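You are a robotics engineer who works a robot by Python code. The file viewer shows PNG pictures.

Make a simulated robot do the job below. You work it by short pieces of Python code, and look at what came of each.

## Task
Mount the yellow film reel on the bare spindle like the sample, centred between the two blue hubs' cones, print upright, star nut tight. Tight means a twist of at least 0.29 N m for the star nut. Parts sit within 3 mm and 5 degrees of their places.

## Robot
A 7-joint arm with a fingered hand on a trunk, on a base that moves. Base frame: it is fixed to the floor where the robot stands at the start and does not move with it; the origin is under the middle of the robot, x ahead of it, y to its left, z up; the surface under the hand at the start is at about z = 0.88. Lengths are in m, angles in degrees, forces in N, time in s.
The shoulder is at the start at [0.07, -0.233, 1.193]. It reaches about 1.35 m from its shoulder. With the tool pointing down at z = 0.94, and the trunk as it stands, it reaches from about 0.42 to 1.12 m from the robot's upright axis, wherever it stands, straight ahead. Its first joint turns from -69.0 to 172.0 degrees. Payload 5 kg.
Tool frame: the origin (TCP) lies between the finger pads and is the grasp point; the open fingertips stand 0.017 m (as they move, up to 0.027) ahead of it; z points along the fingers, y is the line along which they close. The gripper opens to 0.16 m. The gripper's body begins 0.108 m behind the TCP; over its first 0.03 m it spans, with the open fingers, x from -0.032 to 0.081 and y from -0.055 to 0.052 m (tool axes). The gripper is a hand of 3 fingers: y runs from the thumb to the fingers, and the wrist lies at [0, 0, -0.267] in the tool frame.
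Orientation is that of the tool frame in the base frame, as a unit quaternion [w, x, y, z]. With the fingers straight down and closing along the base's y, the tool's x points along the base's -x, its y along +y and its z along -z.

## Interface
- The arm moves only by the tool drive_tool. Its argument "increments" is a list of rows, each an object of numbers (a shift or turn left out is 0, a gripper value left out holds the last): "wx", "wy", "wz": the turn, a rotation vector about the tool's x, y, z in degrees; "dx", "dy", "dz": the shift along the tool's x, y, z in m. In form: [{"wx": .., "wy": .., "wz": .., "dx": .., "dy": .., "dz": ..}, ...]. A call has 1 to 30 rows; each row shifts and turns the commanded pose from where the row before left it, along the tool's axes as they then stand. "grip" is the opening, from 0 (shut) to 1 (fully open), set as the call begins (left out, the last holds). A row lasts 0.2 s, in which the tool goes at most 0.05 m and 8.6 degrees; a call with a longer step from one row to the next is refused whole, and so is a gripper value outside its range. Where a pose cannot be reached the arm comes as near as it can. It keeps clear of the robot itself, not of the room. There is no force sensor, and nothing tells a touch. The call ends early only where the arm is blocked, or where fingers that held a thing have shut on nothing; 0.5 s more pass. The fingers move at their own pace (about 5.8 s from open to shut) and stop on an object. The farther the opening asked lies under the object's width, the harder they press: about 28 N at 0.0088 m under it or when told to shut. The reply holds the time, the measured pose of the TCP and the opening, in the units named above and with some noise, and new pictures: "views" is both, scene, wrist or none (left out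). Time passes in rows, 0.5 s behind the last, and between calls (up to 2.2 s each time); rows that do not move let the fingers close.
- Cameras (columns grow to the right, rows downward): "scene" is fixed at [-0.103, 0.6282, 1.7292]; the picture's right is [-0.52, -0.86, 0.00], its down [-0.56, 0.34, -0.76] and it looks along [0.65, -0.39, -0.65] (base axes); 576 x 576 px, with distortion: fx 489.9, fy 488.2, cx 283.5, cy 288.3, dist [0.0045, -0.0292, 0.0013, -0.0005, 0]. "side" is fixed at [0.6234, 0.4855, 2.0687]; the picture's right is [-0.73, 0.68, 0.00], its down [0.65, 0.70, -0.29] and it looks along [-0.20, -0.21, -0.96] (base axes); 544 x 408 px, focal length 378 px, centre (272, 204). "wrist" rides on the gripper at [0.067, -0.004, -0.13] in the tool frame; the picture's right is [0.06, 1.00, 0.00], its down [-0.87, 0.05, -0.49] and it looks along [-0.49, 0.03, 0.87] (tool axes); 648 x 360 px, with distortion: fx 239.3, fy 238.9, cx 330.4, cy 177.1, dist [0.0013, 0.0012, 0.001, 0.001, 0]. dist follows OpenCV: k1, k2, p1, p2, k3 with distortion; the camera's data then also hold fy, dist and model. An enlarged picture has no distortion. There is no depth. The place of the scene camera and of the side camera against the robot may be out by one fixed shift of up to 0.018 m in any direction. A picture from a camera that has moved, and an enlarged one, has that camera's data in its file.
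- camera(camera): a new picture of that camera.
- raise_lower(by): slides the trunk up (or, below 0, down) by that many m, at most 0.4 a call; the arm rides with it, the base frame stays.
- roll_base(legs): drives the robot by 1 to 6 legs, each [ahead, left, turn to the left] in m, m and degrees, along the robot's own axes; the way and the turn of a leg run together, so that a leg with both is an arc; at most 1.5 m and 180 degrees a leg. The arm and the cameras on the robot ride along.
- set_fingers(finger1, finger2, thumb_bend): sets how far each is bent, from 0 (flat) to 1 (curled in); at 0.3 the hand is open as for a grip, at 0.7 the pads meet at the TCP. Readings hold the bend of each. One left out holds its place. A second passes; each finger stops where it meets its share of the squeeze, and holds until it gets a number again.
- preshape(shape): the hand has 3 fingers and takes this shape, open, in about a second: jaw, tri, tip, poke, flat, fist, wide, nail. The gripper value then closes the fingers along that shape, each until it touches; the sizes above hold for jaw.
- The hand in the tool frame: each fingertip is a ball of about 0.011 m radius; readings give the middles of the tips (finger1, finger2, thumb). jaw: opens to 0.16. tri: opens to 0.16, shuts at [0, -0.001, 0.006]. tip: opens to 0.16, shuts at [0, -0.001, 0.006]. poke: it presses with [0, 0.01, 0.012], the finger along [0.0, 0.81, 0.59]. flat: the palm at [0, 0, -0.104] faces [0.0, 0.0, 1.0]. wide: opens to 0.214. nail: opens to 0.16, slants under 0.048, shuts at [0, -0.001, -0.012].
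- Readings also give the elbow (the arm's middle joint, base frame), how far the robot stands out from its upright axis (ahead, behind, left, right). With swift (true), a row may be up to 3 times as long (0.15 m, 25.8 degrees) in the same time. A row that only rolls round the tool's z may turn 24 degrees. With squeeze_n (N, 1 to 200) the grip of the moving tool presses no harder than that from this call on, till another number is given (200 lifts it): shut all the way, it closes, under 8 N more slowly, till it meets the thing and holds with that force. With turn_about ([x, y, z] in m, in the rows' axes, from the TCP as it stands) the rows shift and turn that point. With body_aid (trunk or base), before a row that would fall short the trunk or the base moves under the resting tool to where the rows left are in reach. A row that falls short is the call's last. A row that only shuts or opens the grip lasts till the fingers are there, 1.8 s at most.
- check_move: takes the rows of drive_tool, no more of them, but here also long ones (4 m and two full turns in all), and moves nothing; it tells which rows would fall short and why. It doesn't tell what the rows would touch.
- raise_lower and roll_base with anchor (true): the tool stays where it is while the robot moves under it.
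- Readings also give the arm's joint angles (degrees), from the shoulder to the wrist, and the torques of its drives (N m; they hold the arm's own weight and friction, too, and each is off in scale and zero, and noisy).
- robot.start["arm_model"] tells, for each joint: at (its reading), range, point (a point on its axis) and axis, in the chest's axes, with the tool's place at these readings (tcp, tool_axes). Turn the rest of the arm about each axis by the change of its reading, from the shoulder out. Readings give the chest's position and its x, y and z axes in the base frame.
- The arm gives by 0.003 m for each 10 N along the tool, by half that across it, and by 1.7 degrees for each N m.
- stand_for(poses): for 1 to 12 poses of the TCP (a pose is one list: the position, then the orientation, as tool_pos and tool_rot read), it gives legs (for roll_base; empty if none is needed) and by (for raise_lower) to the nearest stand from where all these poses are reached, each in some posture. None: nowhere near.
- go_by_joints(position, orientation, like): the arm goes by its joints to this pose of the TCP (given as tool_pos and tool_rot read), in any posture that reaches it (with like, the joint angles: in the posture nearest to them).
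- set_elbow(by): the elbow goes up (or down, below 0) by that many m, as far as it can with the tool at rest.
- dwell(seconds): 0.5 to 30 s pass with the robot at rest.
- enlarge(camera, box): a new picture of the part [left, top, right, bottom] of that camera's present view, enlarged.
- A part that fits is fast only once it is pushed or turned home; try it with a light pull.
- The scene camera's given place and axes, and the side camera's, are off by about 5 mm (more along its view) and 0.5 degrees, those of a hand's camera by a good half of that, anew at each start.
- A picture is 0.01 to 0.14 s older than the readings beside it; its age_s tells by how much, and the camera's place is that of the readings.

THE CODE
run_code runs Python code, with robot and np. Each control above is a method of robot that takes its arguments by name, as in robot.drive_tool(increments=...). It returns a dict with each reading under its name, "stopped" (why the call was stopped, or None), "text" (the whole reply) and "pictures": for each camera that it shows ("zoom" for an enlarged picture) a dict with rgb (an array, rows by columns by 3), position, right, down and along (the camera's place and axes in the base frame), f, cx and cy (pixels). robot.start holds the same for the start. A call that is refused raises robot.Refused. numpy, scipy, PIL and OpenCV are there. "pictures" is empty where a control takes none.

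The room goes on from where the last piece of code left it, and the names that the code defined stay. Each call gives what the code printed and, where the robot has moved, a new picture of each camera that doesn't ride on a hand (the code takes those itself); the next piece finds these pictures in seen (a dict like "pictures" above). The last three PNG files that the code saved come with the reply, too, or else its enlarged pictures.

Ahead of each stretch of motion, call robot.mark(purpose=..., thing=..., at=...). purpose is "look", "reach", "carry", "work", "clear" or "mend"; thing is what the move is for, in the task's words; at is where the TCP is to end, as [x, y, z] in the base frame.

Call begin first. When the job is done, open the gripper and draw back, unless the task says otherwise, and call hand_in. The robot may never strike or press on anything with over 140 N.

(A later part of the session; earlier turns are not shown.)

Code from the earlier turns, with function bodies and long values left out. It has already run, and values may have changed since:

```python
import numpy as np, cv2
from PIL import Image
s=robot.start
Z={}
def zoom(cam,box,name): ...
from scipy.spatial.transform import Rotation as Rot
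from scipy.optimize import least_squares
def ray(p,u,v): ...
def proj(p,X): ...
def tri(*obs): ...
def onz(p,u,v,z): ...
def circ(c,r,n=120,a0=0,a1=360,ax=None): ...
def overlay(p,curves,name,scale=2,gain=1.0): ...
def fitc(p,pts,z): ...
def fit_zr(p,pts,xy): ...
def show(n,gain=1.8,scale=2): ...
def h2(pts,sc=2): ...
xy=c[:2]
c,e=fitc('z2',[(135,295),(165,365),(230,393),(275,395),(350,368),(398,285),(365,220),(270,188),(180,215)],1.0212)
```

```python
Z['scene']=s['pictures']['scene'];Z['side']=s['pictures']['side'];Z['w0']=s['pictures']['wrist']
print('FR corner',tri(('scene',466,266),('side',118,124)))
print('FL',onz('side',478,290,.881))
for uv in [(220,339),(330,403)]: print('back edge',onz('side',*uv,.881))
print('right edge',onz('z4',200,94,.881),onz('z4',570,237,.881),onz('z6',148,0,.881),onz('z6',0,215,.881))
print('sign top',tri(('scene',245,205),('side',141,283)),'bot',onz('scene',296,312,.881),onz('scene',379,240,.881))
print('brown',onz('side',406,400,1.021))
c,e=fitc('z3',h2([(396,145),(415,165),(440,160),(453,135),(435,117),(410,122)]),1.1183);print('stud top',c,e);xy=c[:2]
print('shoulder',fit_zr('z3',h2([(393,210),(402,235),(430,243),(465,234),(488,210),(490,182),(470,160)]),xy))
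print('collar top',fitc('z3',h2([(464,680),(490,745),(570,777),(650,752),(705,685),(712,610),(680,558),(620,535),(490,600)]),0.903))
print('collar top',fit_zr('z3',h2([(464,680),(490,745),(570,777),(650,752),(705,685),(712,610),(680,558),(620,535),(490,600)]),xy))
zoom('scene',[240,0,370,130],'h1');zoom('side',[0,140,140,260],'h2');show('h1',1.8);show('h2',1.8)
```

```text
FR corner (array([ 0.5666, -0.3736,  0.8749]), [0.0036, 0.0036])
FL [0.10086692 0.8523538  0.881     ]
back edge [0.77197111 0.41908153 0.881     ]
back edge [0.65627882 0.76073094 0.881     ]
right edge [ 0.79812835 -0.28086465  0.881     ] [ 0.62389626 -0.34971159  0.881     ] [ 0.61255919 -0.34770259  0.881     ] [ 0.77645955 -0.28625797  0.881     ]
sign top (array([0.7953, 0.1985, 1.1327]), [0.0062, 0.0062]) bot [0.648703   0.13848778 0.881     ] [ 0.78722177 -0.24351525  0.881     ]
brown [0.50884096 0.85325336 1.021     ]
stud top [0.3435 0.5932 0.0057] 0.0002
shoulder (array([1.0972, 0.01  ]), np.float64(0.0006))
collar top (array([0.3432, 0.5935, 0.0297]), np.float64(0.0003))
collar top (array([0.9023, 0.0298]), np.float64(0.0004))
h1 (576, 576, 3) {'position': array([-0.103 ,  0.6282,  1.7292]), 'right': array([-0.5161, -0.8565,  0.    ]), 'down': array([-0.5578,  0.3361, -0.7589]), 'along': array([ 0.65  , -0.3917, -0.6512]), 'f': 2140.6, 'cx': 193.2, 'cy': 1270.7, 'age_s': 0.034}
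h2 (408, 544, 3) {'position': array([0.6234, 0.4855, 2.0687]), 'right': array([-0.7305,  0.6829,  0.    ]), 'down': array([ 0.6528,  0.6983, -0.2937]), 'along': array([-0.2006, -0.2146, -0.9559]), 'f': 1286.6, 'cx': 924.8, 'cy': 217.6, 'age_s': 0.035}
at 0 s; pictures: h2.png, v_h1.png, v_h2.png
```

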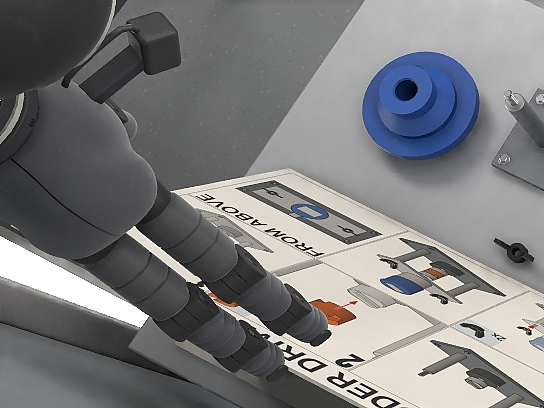

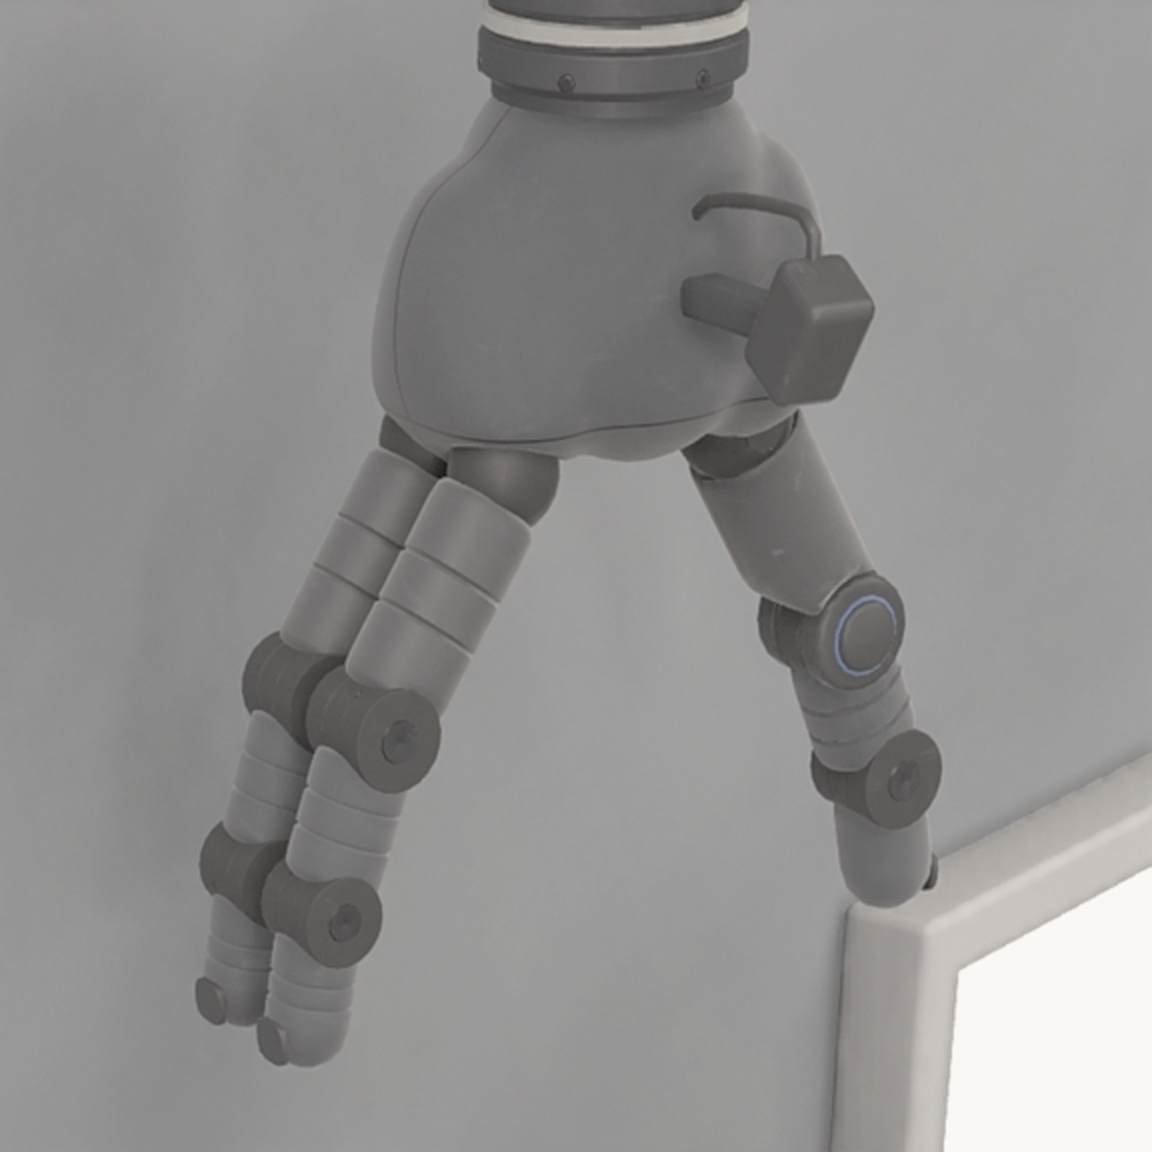

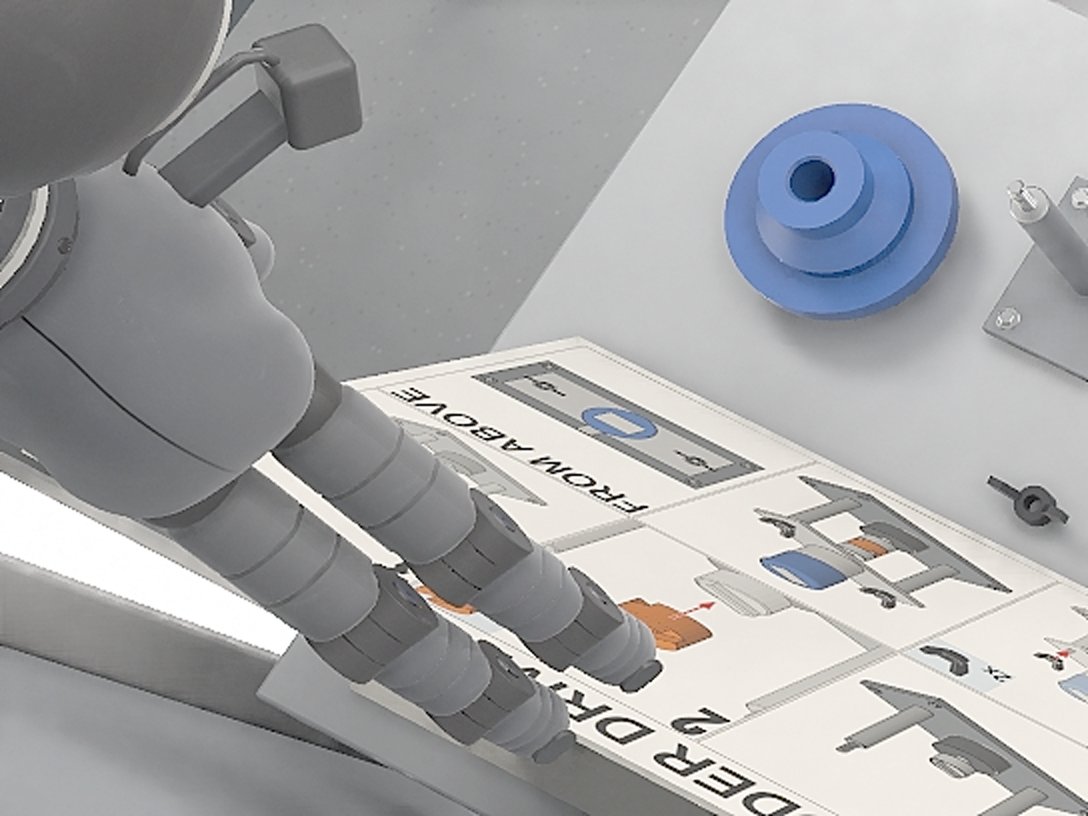

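```python
AM=s['arm_model'];Q0=np.array(AM['at']);RNG=np.array(AM['range']);PT=np.array(AM['point']);AX=np.array(AM['axis']);AX/=np.linalg.norm(AX,axis=1)[:,None]
def fk(q,chest=np.array([0.0054,-0.0006,1.1928]),full=False):
    R=np.eye(3);t=np.zeros(3);pts=[]
    for i in range(7):
        pts.append(R@PT[i]+t+chest)
        Ri=Rot.from_rotvec(AX[i]*np.radians(q[i]-Q0[i])).as_matrix()
        t=t+R@(PT[i]-Ri@PT[i]);R=R@Ri
    p=R@np.array(AM['tcp'])+t+chest;Rt=R@np.array(AM['tool_axes']).T
    return (p,Rt,np.array(pts)) if full else (p,Rt)
def q2R(q): return Rot.from_quat([q[1],q[2],q[3],q[0]]).as_matrix()
def R2q(R):
    q=Rot.from_matrix(R).as_quat();return [float(q[3]),float(q[0]),float(q[1]),float(q[2])]
def ik(p,R,q0,chest=np.array([0.0054,-0.0006,1.1928]),w=1e-5):
    def f(q):
        pp,RR=fk(q,chest);return np.r_[pp-p,0.3*Rot.from_matrix(RR@R.T).as_rotvec(),w*(q-q0)]
    r=least_squares(f,np.clip(q0,RNG[:,0]+.1,RNG[:,1]-.1),bounds=(RNG[:,0],RNG[:,1]),max_nfev=60)
    return r.x,np.linalg.norm(r.fun[:6])
def Rz(a):return Rot.from_euler('z',a,degrees=True).as_matrix()
def Ry(a):return Rot.from_euler('y',a,degrees=True).as_matrix()
def Rx(a):return Rot.from_euler('x',a,degrees=True).as_matrix()
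RD=np.diag([-1.,1,-1])
def ori(az,tilt,roll=0): # fingers point towards azimuth az, tilt from straight down; roll 0: camera under/behind
    return Rz(az)@Ry(-tilt)@RD@Rz(roll)
print(ori(0,90).round(2))
np.set_printoptions(precision=4,suppress=True,linewidth=160)
def explore(p,R,n=14,chest=np.array([0.0054,-0.0006,1.1928])):
    rs=np.random.RandomState(0);out=[]
    for i in range(n):
        q,e=ik(p,R,rs.uniform(RNG[:,0],RNG[:,1]),chest)
        if e<1e-3: out.append(np.r_[q.round(0),fk(q,chest,True)[2][3].round(2)])
    for o in sorted(out,key=lambda o:o[-1]):print(o)
print('hub1');explore(np.array([.58,.66,.95]),ori(15,24))
print('spindle');explore(np.array([.34,.59,.97]),ori(60,24))
print('hub2');explore(np.array([.645,-.207,.91]),ori(45,87,180))
print('top');explore(np.array([.345,.58,1.08]),ori(90,92,0))
# finger joints in tool frame
R0=q2R(s['tool_rot']);p0=np.array(s['tool_pos'])
def ontoolx(p,u,v,x,R=R0,pp=p0):
    o,d=ray(Z[p],u,v);o=R.T@(o-pp);d=R.T@d;return o+d*(x-o[0])/d[0]
for nm,uv,x in [('PIP1',(401,740),.029),('DIP1',(344,922),.028),('tip1',(310,1027),.015),('MCP1',(502,480),.015),('PIPt',(866,637),.014),('DIPt',(903,780),.013),('tipt',(885,865),0),('tip2',(240,988),-.015)]:
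    print(nm,ontoolx('h1',*h2([uv])[0],x))
```

```text
[[-0.  0.  1.]
 [ 0.  1.  0.]
 [-1.  0. -0.]]
hub1
spindle
hub2
[ -7.    22.    20.   133.   -58.    -5.   139.     0.05  -0.46   0.68]
[ 32.    80.   -70.   133.    20.    -2.   149.     0.15  -0.78   1.09]
[  61.     80.   -102.    133.     27.     -2.    150.      0.18   -0.78    1.12]
top
[ 15.   -21.   -54.   117.   -45.   -40.   -55.     0.23  -0.     0.7 ]
[ 12.   -23.   -53.   117.   -48.   -41.   -57.     0.2    0.01   0.7 ]
[ 12.   -23.   -53.   117.   -48.   -41.   -57.     0.2    0.01   0.7 ]
[ 22.   -17.   -59.   117.   -38.   -38.   -51.     0.29  -0.04   0.71]
[ 31.   -13.   -65.   117.   -29.   -36.   -46.     0.37  -0.08   0.74]
[ 37.   -11.   -69.   118.   -24.   -35.   -42.     0.41  -0.1    0.77]
[ 44.    -8.   -75.   118.   -17.   -34.   -38.     0.46  -0.12   0.81]
[ 47.    -8.   -76.   118.   -14.   -33.   -36.     0.48  -0.12   0.82]
[ 49.    -7.   -78.   118.   -13.   -33.   -35.     0.49  -0.12   0.84]
PIP1 [ 0.029   0.0749 -0.0557]
DIP1 [ 0.028   0.0899 -0.0163]
tip1 [0.015  0.092  0.0126]
MCP1 [ 0.015   0.0394 -0.1037]
PIPt [ 0.014  -0.0686 -0.0524]
DIPt [ 0.013  -0.0843 -0.015 ]
tipt [ 0.     -0.0906  0.0113]
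tip2 [-0.015   0.0945  0.0124]
at 0 s; pictures: none, as the robot has not moved
```

```python
import time
TA=20.8;U=Rz(TA)[:,0];V=Rz(TA)[:,1];EZ=np.array([0,0,1.])
def _rot(a,th):
    K=np.array([[0,-a[2],a[1]],[a[2],0,-a[0]],[-a[1],a[0],0]]);return np.eye(3)+np.sin(th)*K+(1-np.cos(th))*K@K
def fkj(q):
    R=np.eye(3);t=np.zeros(3);pts=[];axs=[]
    for i in range(7):
        pts.append(R@PT[i]+t);axs.append(R@AX[i])
        Ri=_rot(AX[i],np.radians(q[i]-Q0[i]))
        t=t+R@(PT[i]-Ri@PT[i]);R=R@Ri
    p=R@np.array(AM['tcp'])+t;pts=np.array(pts);axs=np.array(axs)
    J=np.r_[np.cross(axs,p-pts).T,0.3*axs.T]
    return p,R@np.array(AM['tool_axes']).T,pts,J
MID=RNG.mean(1);HALF=(RNG[:,1]-RNG[:,0])/2
def ik2(p,R,q,st,n=60,cen=True):
    Rb=Rz(st[2]);c=np.array([st[0],st[1],st[3]])
    p=Rb.T@(p-c);R=Rb.T@R;q=np.array(q,float)
    for i in range(n):
        pp,RR,pts,J=fkj(q);e=np.r_[p-pp,0.3*Rot.from_matrix(R@RR.T).as_rotvec()]
        Jp=J.T@np.linalg.inv(J@J.T+1e-4*np.eye(6))
        d=Jp@e
        if cen and i<n-8:
            x=(q-MID)/HALF;g=-0.5*x**5;d+=(np.eye(7)-Jp@J)@g
        m=np.abs(d).max()
        if m>.3:d*=.3/m
        q=np.clip(q+np.degrees(d),RNG[:,0],RNG[:,1])
    return q,np.linalg.norm(e),pts@Rb.T+c
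KP=[('hub1',[.58,.66,.955],ori(12,24)),('hub1up',[.56,.66,1.22],ori(12,24)),('spUp',[.34,.59,1.22],ori(60,24)),('spDn',[.34,.59,.975],ori(60,24)),
('reel',[.428,.407,1.005],ori(100,0)),('reelUp',[.344,.595,1.29],ori(100,0)),('nut',[.656,.352,.92],ori(60,0)),('nutOn',[.344,.595,1.14],ori(60,0)),
('hub2',[.645,-.207,.91],ori(50,87,180)),('top',[.345,.58,1.08],ori(100,92,0))]
t0=time.time()
for (u,v,h,z) in [(0,0.2,21,1.193),(0,.25,40,1.193),(0,.25,40,1.4),(0.0,.35,30,1.4),(-.1,.3,45,1.4),(0,0,60,1.4)]:
    b=U*u+V*v;st=(b[0],b[1],h,z);print(u,v,h,z)
    for nm,p,R in KP:
        best=None
        for q0 in ([100,30,-100,90,-60,40,0],[60,50,-80,110,0,0,120],[60,30,-80,110,0,0,-40]):
            q,e,pts=ik2(np.array(p),R,q0,st)
            m=np.minimum(q-RNG[:,0],RNG[:,1]-q).min()-e*1e4
            if best is None or m>best[0]:best=(m,q,e,pts)
        print('  ',nm,best[1].round(0),round(best[2],4),'elbow u,v,z',np.array([best[3][3]@U,best[3][3]@V,best[3][3][2]]).round(2))
print(time.time()-t0)
```

```text
0 0.2 21 1.193
   hub1 [ 118.   -4. -113.   94.  -70.    3.  106.] 0.0 elbow u,v,z [0.57 0.04 1.44]
   hub1up [ 139.   -4. -112.   87.  -71.   27.   98.] 0.0 elbow u,v,z [0.44 0.05 1.61]
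   spUp [138.  10. -92. 118. -63.  21.  79.] 0.0 elbow u,v,z [ 0.44 -0.09  1.61]
   spDn [ 121.    3. -102.  126.  -61.   -5.   85.] 0.0 elbow u,v,z [ 0.55 -0.03  1.48]
   reel [ 126.   19. -109.  125.  -65.   24.   27.] 0.0 elbow u,v,z [ 0.51 -0.18  1.5 ]
   reelUp [ 149.   -0. -105.   96.  -66.   57.   21.] 0.0 elbow u,v,z [0.36 0.01 1.67]
   nut [ 116.   28. -117.  106.  -70.   18.   37.] 0.0 elbow u,v,z [ 0.53 -0.26  1.4 ]
   nutOn [ 136.    0. -103.  105.  -64.   41.   71.] 0.0 elbow u,v,z [0.46 0.   1.6 ]
   hub2 [  57.  109. -109.  116.   42.   28.  167.] 0.0 elbow u,v,z [-0.07 -0.57  1.27]
   top [ 50.  35. -62. 137. -17. -17. -21.] 0.0 elbow u,v,z [ 0.44 -0.33  0.9 ]
0 0.25 40 1.193
   hub1 [ 121.   21. -121.  111.  -72.   -1.  113.] 0.0 elbow u,v,z [0.64 0.04 1.45]
   hub1up [ 143.   18. -121.  104.  -75.   23.  104.] 0.0 elbow u,v,z [0.51 0.03 1.62]
   spUp [142.  30. -98. 130. -70.  22.  86.] 0.0 elbow u,v,z [ 0.51 -0.08  1.59]
   spDn [ 124.   24. -109.  141.  -66.   -7.   95.] 0.0 elbow u,v,z [0.62 0.01 1.48]
   reel [ 130.   45. -114.  139.  -73.   23.   31.] 0.0 elbow u,v,z [ 0.57 -0.19  1.46]
   reelUp [ 151.   20. -112.  110.  -72.   54.   27.] 0.0 elbow u,v,z [ 0.45 -0.01  1.66]
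   nut [ 121.   58. -121.  117.  -79.   13.   36.] 0.0 elbow u,v,z [ 0.56 -0.29  1.35]
   nutOn [ 138.   23. -108.  120.  -68.   38.   77.] 0.0 elbow u,v,z [ 0.54 -0.    1.58]
   hub2 [  48.  119. -130.  106.   77.   29. -172.] 0.031 elbow u,v,z [ 0.11 -0.49  1.34]
   top [ 46.  67. -64. 144.   3. -15. -23.] 0.0508 elbow u,v,z [ 0.48 -0.36  1.03]
0 0.25 40 1.4
   hub1 [ 100.   22. -119.  106.  -72.  -20.  112.] 0.0 elbow u,v,z [0.69 0.06 1.48]
   hub1up [ 127.   20. -120.  112.  -73.    4.  114.] 0.0 elbow u,v,z [0.61 0.05 1.71]
   spUp [ 127.   26. -107.  140.  -66.   -2.   94.] 0.0 elbow u,v,z [ 0.6  -0.01  1.71]
   spDn [ 100.   21. -117.  136.  -67.  -33.   90.] 0.0 elbow u,v,z [0.69 0.06 1.48]
   reel [ 106.   45. -116.  137.  -71.   -3.   29.] 0.0 elbow u,v,z [ 0.65 -0.16  1.5 ]
   reelUp [ 133.   23. -109.  123.  -67.   32.   40.] 0.0 elbow u,v,z [0.57 0.01 1.75]
   nut [  93.   59. -110.  112.  -73.   -5.   32.] 0.0 elbow u,v,z [ 0.59 -0.28  1.41]
   nutOn [ 119.   21. -112.  126.  -66.   16.   82.] 0.0 elbow u,v,z [0.64 0.05 1.65]
   hub2 [-47.  85. -60.  81.  84.  13. 172.] 0.1711 elbow u,v,z [ 0.28 -0.49  1.33]
   top [ 24.  62. -67. 135.  12.  -1. -45.] 0.0 elbow u,v,z [ 0.42 -0.35  1.14]
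0.0 0.35 30 1.4
   hub1 [  99.   21. -117.  108.  -71.  -22.  104.] 0.0 elbow u,v,z [0.65 0.05 1.47]
   hub1up [ 126.   20. -118.  114.  -71.    2.  108.] 0.0 elbow u,v,z [0.57 0.05 1.71]
   spUp [ 126.   29. -104.  143.  -65.   -2.   85.] 0.0 elbow u,v,z [ 0.55 -0.04  1.69]
   spDn [  97.   25. -114.  139.  -66.  -34.   78.] 0.0 elbow u,v,z [0.65 0.01 1.45]
   reel [ 106.   45. -116.  136.  -72.   -2.   17.] 0.0 elbow u,v,z [ 0.56 -0.17  1.5 ]
   reelUp [ 133.   23. -107.  126.  -67.   33.   33.] 0.0 elbow u,v,z [0.52 0.01 1.76]
   nut [  94.   55. -111.  107.  -72.   -3.   22.] 0.0 elbow u,v,z [ 0.52 -0.24  1.41]
   nutOn [ 120.   21. -111.  129.  -66.   16.   75.] 0.0 elbow u,v,z [0.59 0.04 1.66]
   hub2 [ -32.   84.  -55.   71.   84.   24. -165.] 0.0478 elbow u,v,z [ 0.16 -0.42  1.32]
   top [ 27.  64. -67. 133.   5.   9. -42.] 0.0 elbow u,v,z [ 0.32 -0.33  1.16]
-0.1 0.3 45 1.4
   hub1 [  96.   36. -114.  100.  -72.  -22.   97.] 0.0 elbow u,v,z [0.61 0.04 1.44]
   hub1up [ 124.   32. -122.  106.  -75.    1.  101.] 0.0 elbow u,v,z [0.55 0.04 1.66]
   spUp [ 125.   43. -109.  137.  -70.   -3.   78.] 0.0 elbow u,v,z [ 0.53 -0.06  1.64]
   spDn [  94.   43. -109.  133.  -68.  -32.   70.] 0.0 elbow u,v,z [ 0.6  -0.03  1.42]
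   reel [ 105.   59. -115.  129.  -76.   -1.   13.] 0.0 elbow u,v,z [ 0.53 -0.18  1.47]
   reelUp [ 134.   34. -117.  119.  -72.   31.   26.] 0.0 elbow u,v,z [0.5  0.01 1.73]
   nut [  91.   66. -107.  100.  -74.   -2.   19.] 0.0 elbow u,v,z [ 0.5  -0.23  1.4 ]
   nutOn [ 119.   35. -116.  122.  -70.   16.   69.] 0.0 elbow u,v,z [0.56 0.02 1.62]
   hub2 [ 103.  124. -147.   80.   55.   44. -172.] 0.1584 elbow u,v,z [-0.   -0.44  1.3 ]
   top [ 26.  72. -66. 128.  17.  10. -36.] 0.0 elbow u,v,z [ 0.36 -0.32  1.23]
0 0 60 1.4
   hub1 [  99.   21. -120.   92.  -75.  -13.  119.] 0.0 elbow u,v,z [0.72 0.06 1.47]
   hub1up [ 125.   18. -126.   97.  -76.    9.  119.] 0.0 elbow u,v,z [0.64 0.04 1.69]
   spUp [ 126.   20. -113.  124.  -68.   -0.  101.] 0.0 elbow u,v,z [0.64 0.02 1.71]
   spDn [ 101.   18. -117.  120.  -69.  -25.  100.] 0.0 elbow u,v,z [0.7  0.09 1.49]
   reel [ 106.   40. -116.  129.  -70.   -0.   47.] 0.0 elbow u,v,z [ 0.75 -0.12  1.51]
   reelUp [ 131.   19. -115.  106.  -69.   34.   45.] 0.0 elbow u,v,z [0.62 0.01 1.74]
   nut [  93.   61. -110.  114.  -73.   -6.   52.] 0.0 elbow u,v,z [ 0.73 -0.31  1.41]
   nutOn [ 117.   20. -115.  109.  -67.   20.   88.] 0.0 elbow u,v,z [0.67 0.05 1.64]
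   hub2 [-66.  71. -33. 111.  84.  14. 154.] 0.1385 elbow u,v,z [ 0.4  -0.65  1.29]
   top [ 27.  51. -67. 130.  24. -19. -52.] 0.0 elbow u,v,z [ 0.6  -0.34  1.07]
2.8002748489379883
at 0 s; pictures: none, as the robot has not moved
```

```python
def bestik(p,R,st,seeds=([100,30,-100,90,-60,40,0],[60,90,-100,110,30,0,150],[60,30,-80,110,0,0,-40])):
    best=None
    for q0 in seeds:
        q,e,pts=ik2(np.array(p),R,q0,st)
        m=np.minimum(q-RNG[:,0],RNG[:,1]-q).min()-e*1e4
        if best is None or m>best[0]:best=(m,q,e,pts)
    return best
def uvz(p):return np.array([p@U,p@V,p[2]])
for (u,v,h,z) in [(-.05,0.2,21,1.193),(-.1,0.2,21,1.193),(-.05,0.25,10,1.193),(-.05,0.15,21,1.193),(-.05,0.2,21,1.3),(-.08,0.3,10,1.25)]:
    b=U*u+V*v;st=(b[0],b[1],h,z);print(u,v,h,z,[(nm,round(bestik(p,R,st)[0])) for nm,p,R in KP[:8]])
    for az in (30,40,50):
        m,q,e,pts=bestik(np.array([.658,-.199,.91])-.015*Rz(az)[:,0],ori(az,87,180),st);print('   hub2',az,round(m),q.round(0),uvz(pts[3]).round(2))
    for az in (50,70,90,110):
        m,q,e,pts=bestik(np.array([.344,.596,1.07])-.015*Rz(az)[:,0],ori(az,93,0),st);print('   top',az,round(m),q.round(0),uvz(pts[3]).round(2))
```

```text
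-0.05 0.2 21 1.193 [('hub1', 14), ('hub1up', 13), ('spUp', 21), ('spDn', 23), ('reel', 18), ('reelUp', 17), ('nut', 14), ('nutOn', 20)]
   hub2 30 8 [ 36. 105. -94. 123.  54.  -1. 164.] [-0.05 -0.58  1.28]
   hub2 40 5 [ 45. 105. -99. 118.  47.  12. 167.] [-0.07 -0.58  1.27]
   hub2 50 3 [  58.  105. -106.  113.   39.   26.  169.] [-0.09 -0.58  1.25]
   top 50 5 [  13.   -6.  -64.  139.   57.  -47. -129.] [0.16 0.06 0.66]
   top 70 4 [ 42.  24. -72. 140.  22. -51. -59.] [ 0.38 -0.23  0.81]
   top 90 9 [ 47.  33. -62. 135. -11. -25. -28.] [ 0.39 -0.31  0.88]
   top 110 19 [ 53.  35. -61. 125. -20.   4. -21.] [ 0.41 -0.33  0.92]
-0.1 0.2 21 1.193 [('hub1', 13), ('hub1up', 12), ('spUp', 21), ('spDn', 23), ('reel', 17), ('reelUp', 17), ('nut', 13), ('nutOn', 19)]
   hub2 30 7 [ 37. 101. -90. 121.  49.  -4. 165.] [-0.08 -0.59  1.25]
   hub2 40 3 [ 46. 102. -95. 115.  43.  10. 169.] [-0.09 -0.59  1.25]
   hub2 50 1 [  55.  101. -100.  109.   38.   24.  171.] [-0.1  -0.59  1.23]
   top 50 9 [  21.   -1.  -63.  135.   55.  -50. -117.] [0.19 0.01 0.68]
   top 70 8 [ 47.  27. -72. 136.  16. -48. -48.] [ 0.36 -0.25  0.86]
   top 90 14 [ 49.  33. -62. 130. -12. -21. -26.] [ 0.35 -0.31  0.89]
   top 110 25 [ 55.  34. -61. 119. -20.   8. -21.] [ 0.37 -0.32  0.93]
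-0.05 0.25 10 1.193 [('hub1', 12), ('hub1up', 12), ('spUp', 23), ('spDn', 24), ('reel', 19), ('reelUp', 17), ('nut', 15), ('nutOn', 17)]
   hub2 30 6 [ 35.  95. -79. 117.  38.   2. 166.] [-0.14 -0.54  1.21]
   hub2 40 3 [ 40.  95. -82. 112.  34.  16. 169.] [-0.14 -0.54  1.21]
   hub2 50 28 [-10.  44.  34. 104. -56.  23. 135.] [-0.14 -0.38  0.81]
   top 50 5 [  19.   -1.  -70.  139.   50.  -51. -115.] [0.17 0.02 0.67]
   top 70 6 [ 46.  23. -74. 138.   9. -46. -46.] [ 0.32 -0.25  0.84]
   top 90 12 [ 49.  28. -64. 132. -16. -18. -25.] [ 0.32 -0.3   0.87]
   top 110 23 [ 55.  29. -63. 121. -24.  10. -21.] [ 0.35 -0.3   0.92]
-0.05 0.15 21 1.193 [('hub1', 13), ('hub1up', 12), ('spUp', 21), ('spDn', 23), ('reel', 19), ('reelUp', 16), ('nut', 15), ('nutOn', 17)]
   hub2 30 14 [ 29. 103. -89. 128.  56.  -5. 158.] [-0.02 -0.64  1.27]
   hub2 40 9 [ 36. 104. -92. 123.  49.   7. 163.] [-0.04 -0.64  1.28]
   hub2 50 5 [ 45. 104. -97. 118.  43.  21. 167.] [-0.06 -0.63  1.26]
   top 50 10 [  15.   -9.  -68.  134.   60.  -44. -129.] [0.17 0.04 0.67]
   top 70 8 [ 42.  18. -74. 136.  26. -53. -65.] [ 0.39 -0.22  0.8 ]
   top 90 12 [ 47.  27. -64. 132. -10. -29. -30.] [ 0.41 -0.31  0.86]
   top 110 21 [ 53.  30. -63. 123. -20.   0. -22.] [ 0.43 -0.33  0.91]
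-0.05 0.2 21 1.3 [('hub1', 13), ('hub1up', 14), ('spUp', 22), ('spDn', 22), ('reel', 18), ('reelUp', 19), ('nut', 15), ('nutOn', 21)]
   hub2 30 11 [ 14.  94. -82. 115.  64.  -1. 161.] [ 0.02 -0.59  1.31]
   hub2 40 6 [ 19.  95. -85. 110.  59.  12. 166.] [ 0.02 -0.59  1.32]
   hub2 50 2 [ 24.  95. -87. 104.  56.  24. 170.] [ 0.01 -0.59  1.31]
   top 50 10 [   9.    6.  -67.  134.   48.  -35. -111.] [ 0.13 -0.05  0.75]
   top 70 9 [ 30.  26. -72. 135.  24. -37. -67.] [ 0.29 -0.25  0.86]
   top 90 14 [ 36.  34. -64. 130.  -6. -18. -41.] [ 0.32 -0.32  0.92]
   top 110 23 [ 44.  35. -63. 121. -19.   8. -32.] [ 0.36 -0.33  0.97]
-0.08 0.3 10 1.25 [('hub1', 15), ('hub1up', 15), ('spUp', 23), ('spDn', 23), ('reel', 18), ('reelUp', 18), ('nut', 15), ('nutOn', 21)]
   hub2 30 4 [ 20.  90. -65. 106.  38.   7. 168.] [-0.14 -0.5   1.22]
   hub2 40 2 [ 18.  89. -60. 100.  35.  21. 170.] [-0.13 -0.5   1.22]
   hub2 50 29 [ -6.  47.  26.  92. -55.  28. 128.] [-0.14 -0.35  0.88]
   top 50 7 [ 22.  13. -69. 137.  39. -46. -94.] [ 0.15 -0.07  0.74]
   top 70 9 [ 42.  31. -72. 135.   8. -34. -45.] [ 0.23 -0.26  0.89]
   top 90 16 [ 44.  34. -63. 128. -15.  -8. -30.] [ 0.23 -0.29  0.92]
   top 110 27 [ 52.  33. -64. 117. -24.  18. -26.] [ 0.28 -0.28  0.96]
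at 0 s; pictures: none, as the robot has not moved
```

```python
print(onz('side',430,66,0),onz('side',465,92,0),onz('side',510,110,0))
LOG=[]
def rd(r,pr=True):
    global cur
    cur=r;LOG.append({k:v for k,v in r.items() if k!='pictures'})
    if pr: print(r['text'])
    return r
robot.mark(purpose="reach",thing="lower blue hub",at=[0.58,0.66,0.955])
rd(robot.roll_base(legs=[[-0.089,0.158,21]]))
print({k:{a:b for a,b in v.items() if a!='rgb'} for k,v in cur['pictures'].items()})
r=robot.camera(camera='wrist');print(r['text']);Z['w1']=r['pictures']['wrist'];show('w1',1.2)
print({a:b for a,b in Z['w1'].items() if a!='rgb'})
```

```text
[-1.1891  0.0368  0.    ] [-1.2011  0.3118  0.    ] [-1.303   0.5826  0.    ]
time_s: 2.2
tool_pos: [0.626, 0.4457, 1.3439]
tool_rot: [-0.001, -0.181, 0.984, 0.001]
gripper_width: 0.1601
shape: jaw
bend: [0.3, 0.3, 0.3]
fingertips: [[0.0148, 0.089, 0.0057], [-0.0154, 0.0902, 0.006], [0.0005, -0.091, 0.0046]]
joint angles: [145.2, -0.3, -132.0, 67.8, -83.7, 64.8, 49.4]
joint torques: [43.12, 9.69, 6.33, -17.21, 0.2, 0.57, 0.56]
elbow: [0.3385, 0.0939, 1.6414]
trunk travel left (down, up): [-0.583, 0.357]
robot x, y, heading: [-0.1129, 0.1356, 20.9]
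stands out: [0.864, 0.28, 0.28, 0.318]
chest position: [-0.1096, 0.1388, 1.1938]
chest axes: [[0.9343, 0.3566, -0.0044], [-0.3566, 0.9343, 0.0016], [0.0047, 0.0001, 1.0]]
{'scene': {'position': array([-0.103 ,  0.6282,  1.7292]), 'right': array([-0.5161, -0.8565,  0.    ]), 'down': array([-0.5578,  0.3361, -0.7589]), 'along': array([ 0.65  , -0.3917, -0.6512]), 'f': 489.9, 'cx': 283.5, 'cy': 288.3, 'fy': 488.2, 'dist': array([ 0.0045, -0.0292,  0.0013, -0.0005,  0.    ]), 'model': 'radial', 'age_s': 0.047}}
taken
{'position': array([0.5652, 0.4186, 1.473 ]), 'right': array([-0.4145,  0.91  ,  0.002 ]), 'down': array([0.7937, 0.3605, 0.4901]), 'along': array([ 0.4452,  0.2046, -0.8717]), 'f': 239.3, 'cx': 330.4, 'cy': 177.1, 'fy': 238.9, 'dist': array([0.0013, 0.0012, 0.001 , 0.001 , 0.    ]), 'model': 'radial', 'age_s': 0.018}
at 2 s; pictures: scene, side, v_w1.png
```

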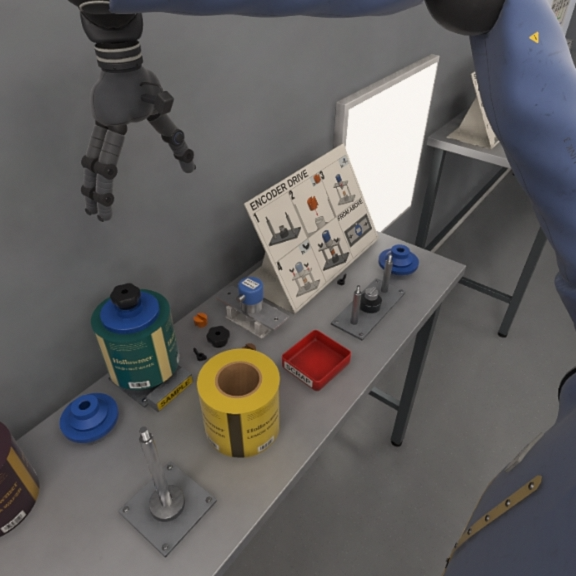

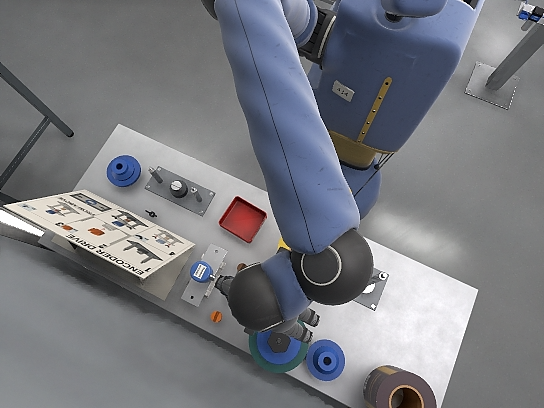

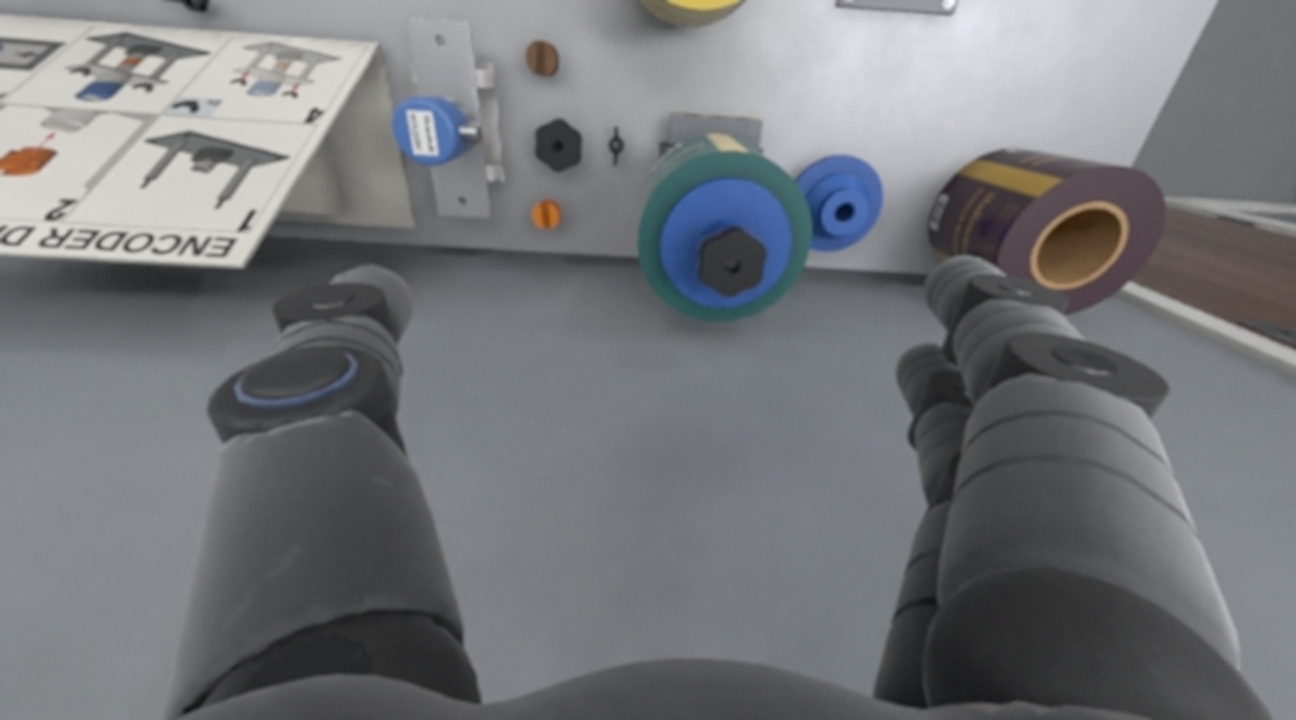

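```python
from scipy.spatial.transform import Slerp
CP=np.array(cur['tool_pos']);CR=q2R(cur['tool_rot'])
def rows_for(poses,p=None,R=None):
    p=CP.copy() if p is None else p;R=CR.copy() if R is None else R;rows=[]
    for pn,Rn in poses:
        d=R.T@(pn-p);w=np.degrees(Rot.from_matrix(R.T@Rn).as_rotvec())
        rows.append(dict(dx=float(d[0]),dy=float(d[1]),dz=float(d[2]),wx=float(w[0]),wy=float(w[1]),wz=float(w[2])));p,R=pn,Rn
    return rows
def path(wps,step=0.035,astep=6.5,blend=0.04,p0=None,R0=None,ease=True):
    W=[(CP if p0 is None else p0,CR if R0 is None else R0)]+[(np.array(p,float),R) for p,R in wps]
    L=[max(np.linalg.norm(b[0]-a[0])/step,np.degrees(Rot.from_matrix(a[1].T@b[1]).magnitude())/astep,1e-3) for a,b in zip(W,W[1:])]
    T=np.r_[0,np.cumsum(L)];P=np.array([w[0] for w in W]);S=Slerp(T,Rot.from_matrix([w[1] for w in W]))
    n=int(np.ceil(T[-1]+(2 if ease else 0)));n=max(n,1)
    v=np.array([min(1,(i+1)/3,(n-i)/3) if ease else 1 for i in range(n)]);ts=np.minimum(np.cumsum(v)/v.sum()*T[-1],T[-1])
    out=[]
    for t in ts:
        h=min(blend/step,t,T[-1]-t);tt=np.clip(np.linspace(t-h,t+h,9),0,T[-1])
        out.append((np.array([np.interp(tt,T,P[:,k]).mean() for k in range(3)]),S(tt).mean().as_matrix()))
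    return out
def brief(r):
    e=np.array(r['tool_pos'])-CP;a=np.degrees(Rot.from_matrix(q2R(r['tool_rot'])@CR.T).as_rotvec())
    print('t',r['time_s'],'stop',r['stopped'],'pos',r['tool_pos'],'err mm',(e*1e3).round(1),'deg',a.round(2),'w',r['gripper_width'])
    print('  q',r['joint angles'],'tq',r['joint torques']);print('  tips',np.array(r['fingertips']).tolist(),'bend',r['bend'],'elbow',r['elbow'],'chest z',r['chest position'][2])
def run(poses,pr=True,**kw):
    global CP,CR
    for i in range(0,len(poses),30):
        ch=poses[i:i+30]
        r=rd(robot.drive_tool(increments=rows_for(ch),**kw),False);CP,CR=ch[-1][0].copy(),ch[-1][1].copy()
        if pr or r['stopped']:brief(r)
        if r['stopped'] or np.linalg.norm(np.array(r['tool_pos'])-CP)>0.012:
            print(r['text']);raise RuntimeError('short')
    return r
def chk(poses):
    k=max(1,int(np.ceil(len(poses)/30)));ps=poses[::-1][::k][::-1]
    r=robot.check_move(increments=rows_for(ps));print(len(poses),'rows:',r['text']);return r
POSE={}
def wrist(name,g=1.2,sc=2):
    ps=[robot.camera(camera='wrist')['pictures']['wrist'] for i in range(4)]
    p=dict(ps[0]);p['rgb']=np.mean([a['rgb'] for a in ps],0).round().astype(np.uint8)
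    for k in ('position','right','down','along'):p[k]=np.mean([a[k] for a in ps],0)
    Z[name]=p;show(name,g,sc);POSE[name]=(np.array(cur['tool_pos']),q2R(cur['tool_rot']),np.array(cur['fingertips']))
    return np.std([a['position'] for a in ps],0)
for nm,uv,z in [('hub1',(844,211),.9417),('nut',(558,145),.9105),('sample',(732,263),1.1287)]:print(nm,onz('w1',*h2([uv])[0],z))
R1=ori(5,24);H1=np.array([.585,.664,0])
ps=path([(H1+[-.02,0.005,1.24],ori(9,14)),(H1+[-.008,0,1.02],R1)],blend=0.07)
chk(ps)
```

```text
hub1 [0.5904 0.6498 0.9417]
nut [0.6614 0.3407 0.9105]
sample [0.6478 0.5148 1.1287]
16 rows: every row is in reach
fingertips at the last pose, as now bent (base frame): [[0.555, 0.753, 1.009], [0.582, 0.755, 1.022], [0.584, 0.573, 1.017]]
at 2 s; pictures: scene, side
```

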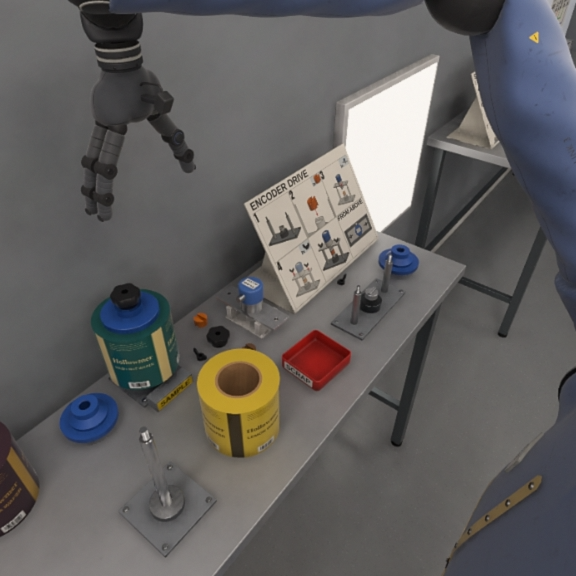

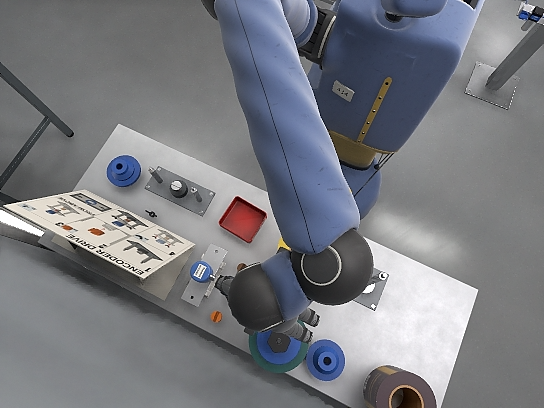

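```python
def zoom(cam,box,name,n=1):
    ps=[robot.enlarge(camera=cam,box=[int(b) for b in box])['pictures']['zoom'] for i in range(n)]
    p=dict(ps[0]);p['rgb']=np.mean([a['rgb'] for a in ps],0).round().astype(np.uint8);p['cam']=cam;Z[name]=p
    POSE[name]=(np.array(cur['tool_pos']),q2R(cur['tool_rot']),np.array(cur['fingertips']));return p
def zat(cam,X,half,name,g=1.4,sc=2,n=1):
    if cam=='wrist': base=robot.camera(camera='wrist')['pictures']['wrist']
    else: base=Z[cam]
    H,W=base['rgb'].shape[:2];u,v=proj(base,X)[0];hw=half*W/H
    u=np.clip(u,hw,W-hw);v=np.clip(v,half,H-half)
    zoom(cam,[u-hw,v-half,u+hw,v+half],name,n);show(name,g,sc)
def ball(p,c,r=0.011):
    return circ(c,r,50,ax=c-Z[p]['position'])
def tipsW(): return np.array(cur['tool_pos'])+np.array(cur['fingertips'])@q2R(cur['tool_rot']).T
zat('scene',CP+[0,0,.04],68,'h3');zat('side',tipsW()[0],34,'h4')
overlay('h3',[ball('h3',t) for t in tipsW()],'o1',gain=1.8);overlay('h4',[ball('h4',t) for t in tipsW()],'o2',gain=1.4)
T0=p0+np.array([[0.015, 0.090, 0.006], [-0.015, 0.090, 0.006], [0, -0.091, 0.005]])@R0.T
overlay('h1',[ball('h1',t) for t in T0],'o3',gain=1.8)
```

```text
at 2 s; pictures: o1.png, o2.png, o3.png
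```

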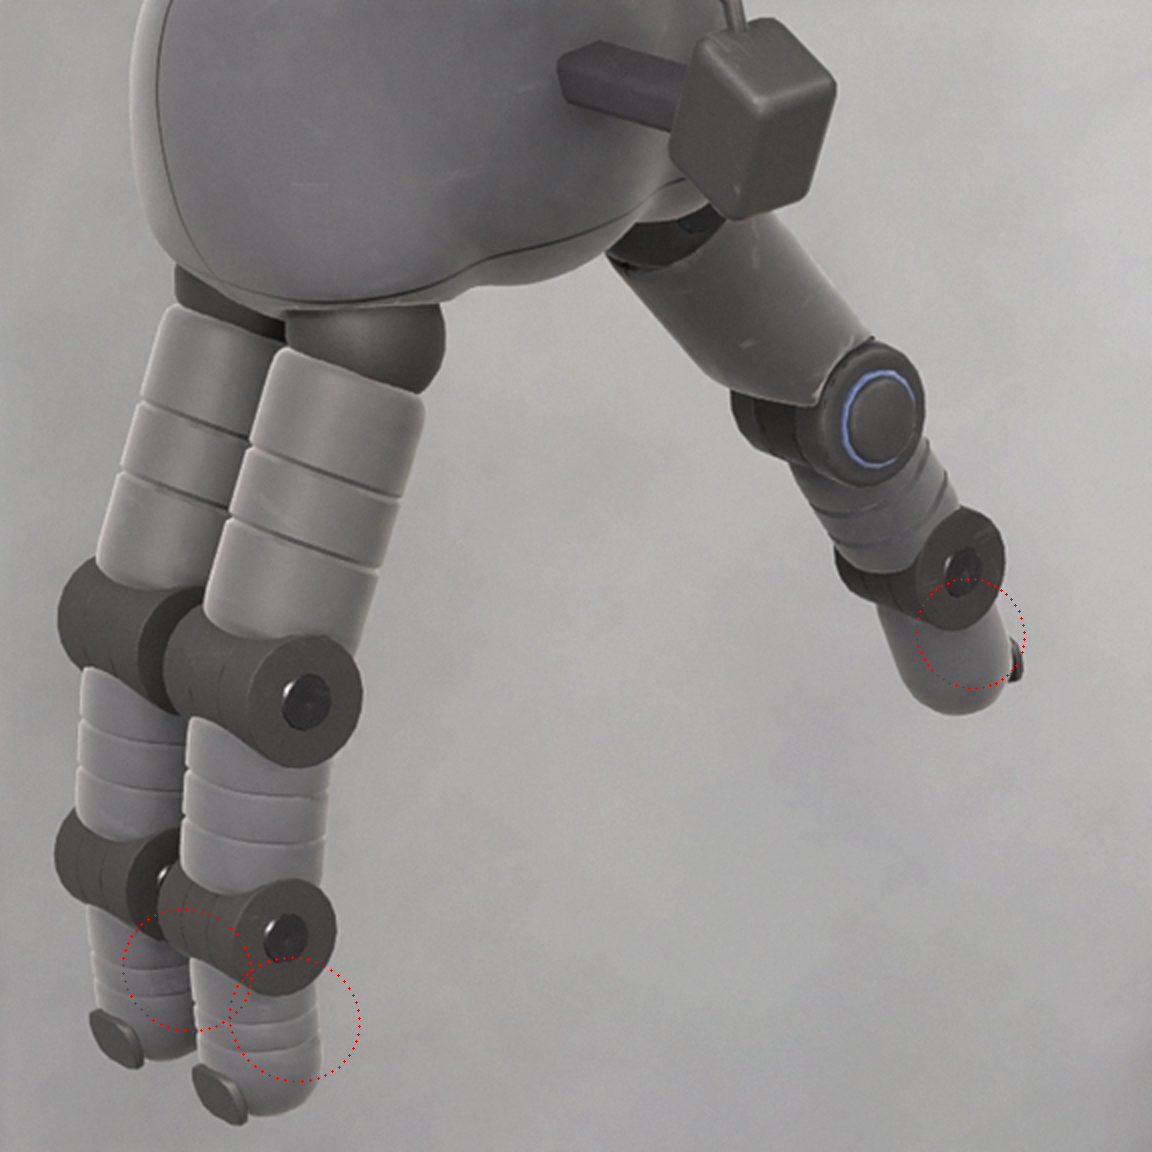

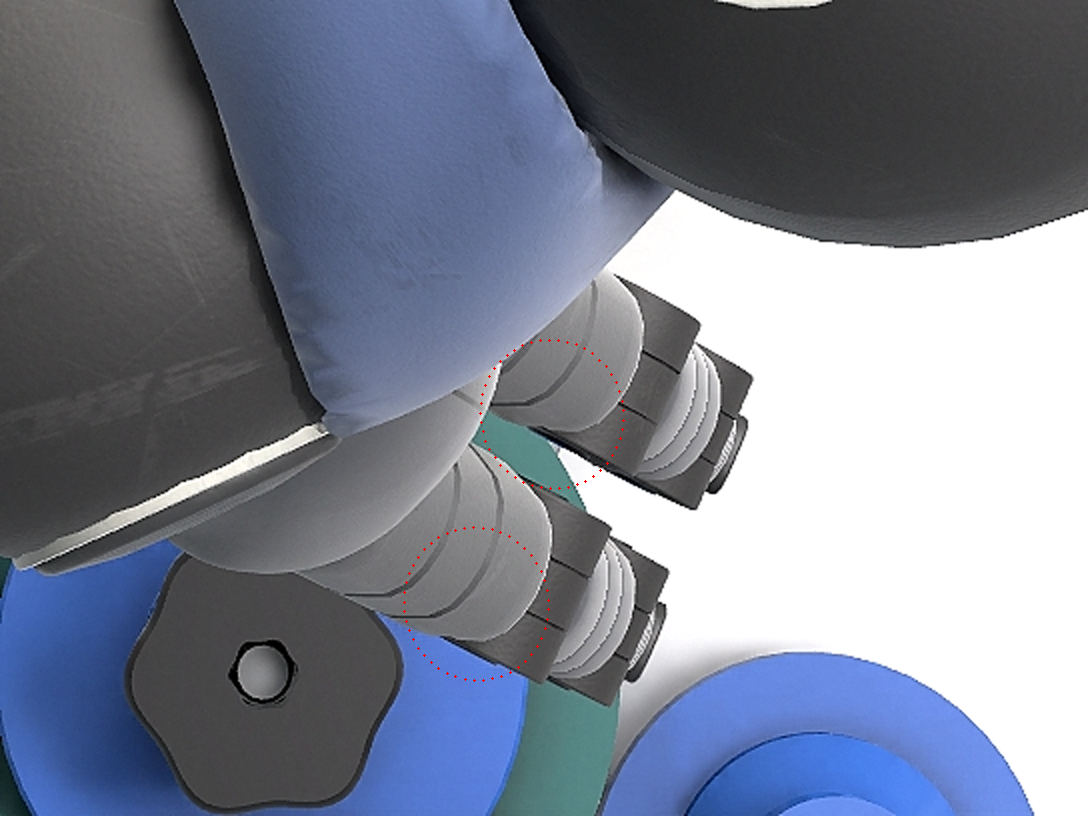

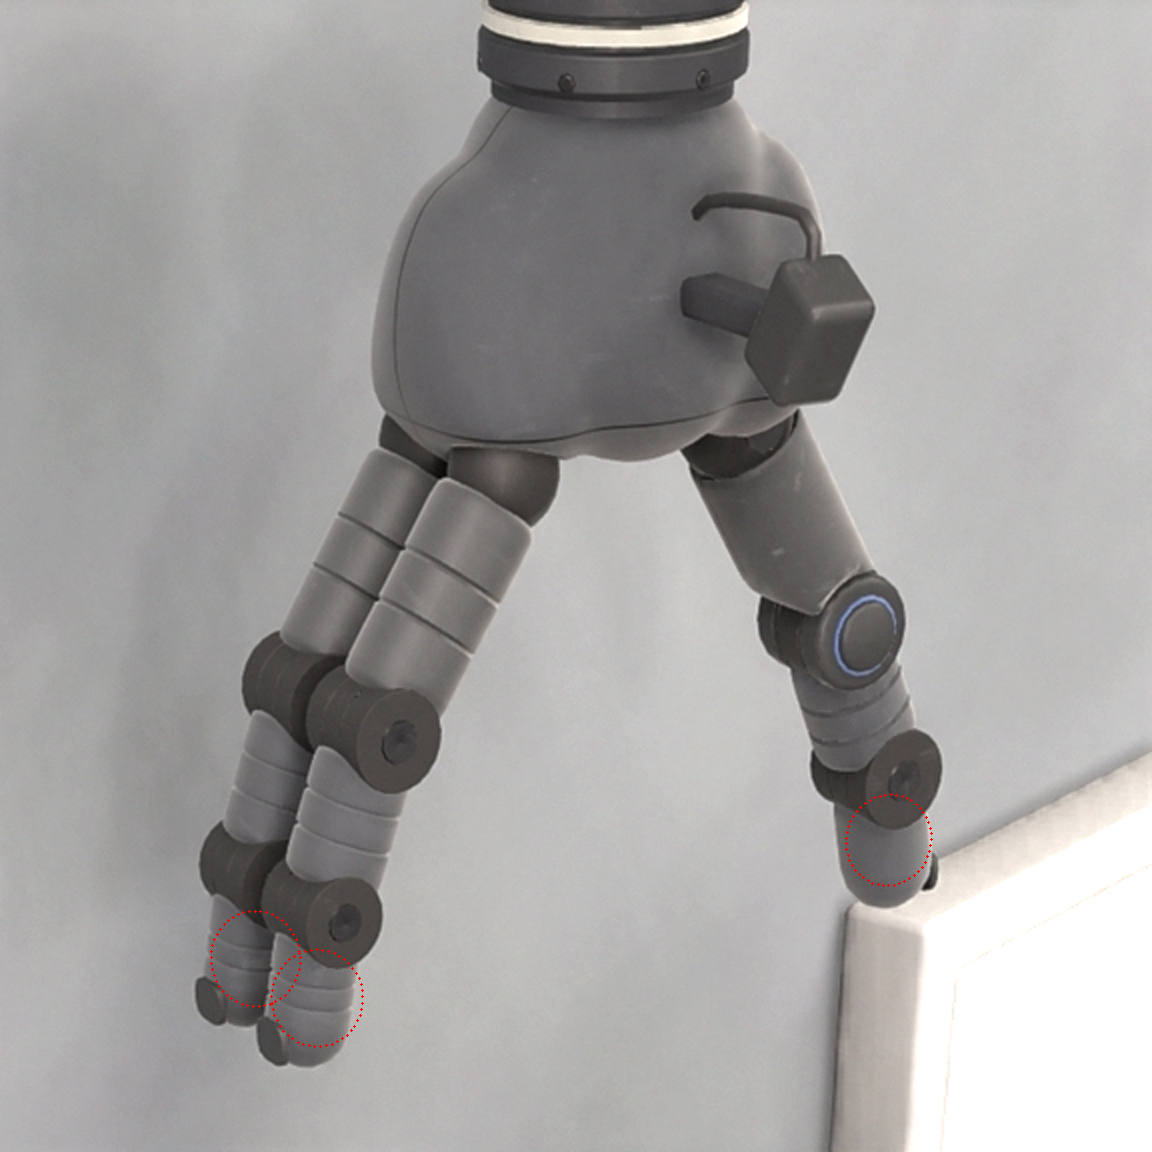

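```python
H1=np.array([.592,.654,0])
ps=path([(H1+[-.025,0.008,1.24],ori(9,14)),(H1+[-.006,0,1.01],R1)],blend=0.07,step=0.028)
chk(ps);run(ps,grip=0.47)
print(wrist('w2'))
zat('scene',H1+[0,0,.975],52,'g1');zat('side',H1+[0,0,.975],36,'g2')
```

```text
20 rows: every row is in reach
fingertips at the last pose, as now bent (base frame): [[0.564, 0.743, 0.999], [0.591, 0.745, 1.012], [0.593, 0.563, 1.007]]
t 7.1 stop None pos [0.5824, 0.654, 1.0102] err mm [-3.6  0.   0.2] deg [-0.15  0.07  0.13] w 0.0744
  q [126.4, -11.3, -122.4, 83.2, -63.2, 17.2, 108.4] tq [46.55, 15.25, 10.84, -13.9, -0.6, -0.54, 0.63]
  tips [[0.0155, 0.0481, 0.0063], [-0.0146, 0.0479, 0.0064], [0.0006, -0.0494, 0.0047]] bend [0.51, 0.51, 0.51] elbow [0.4042, 0.2406, 1.5004] chest z 1.1924
[0. 0. 0.]
at 7 s; pictures: scene, side, v_w2.png, v_g1.png, v_g2.png
```

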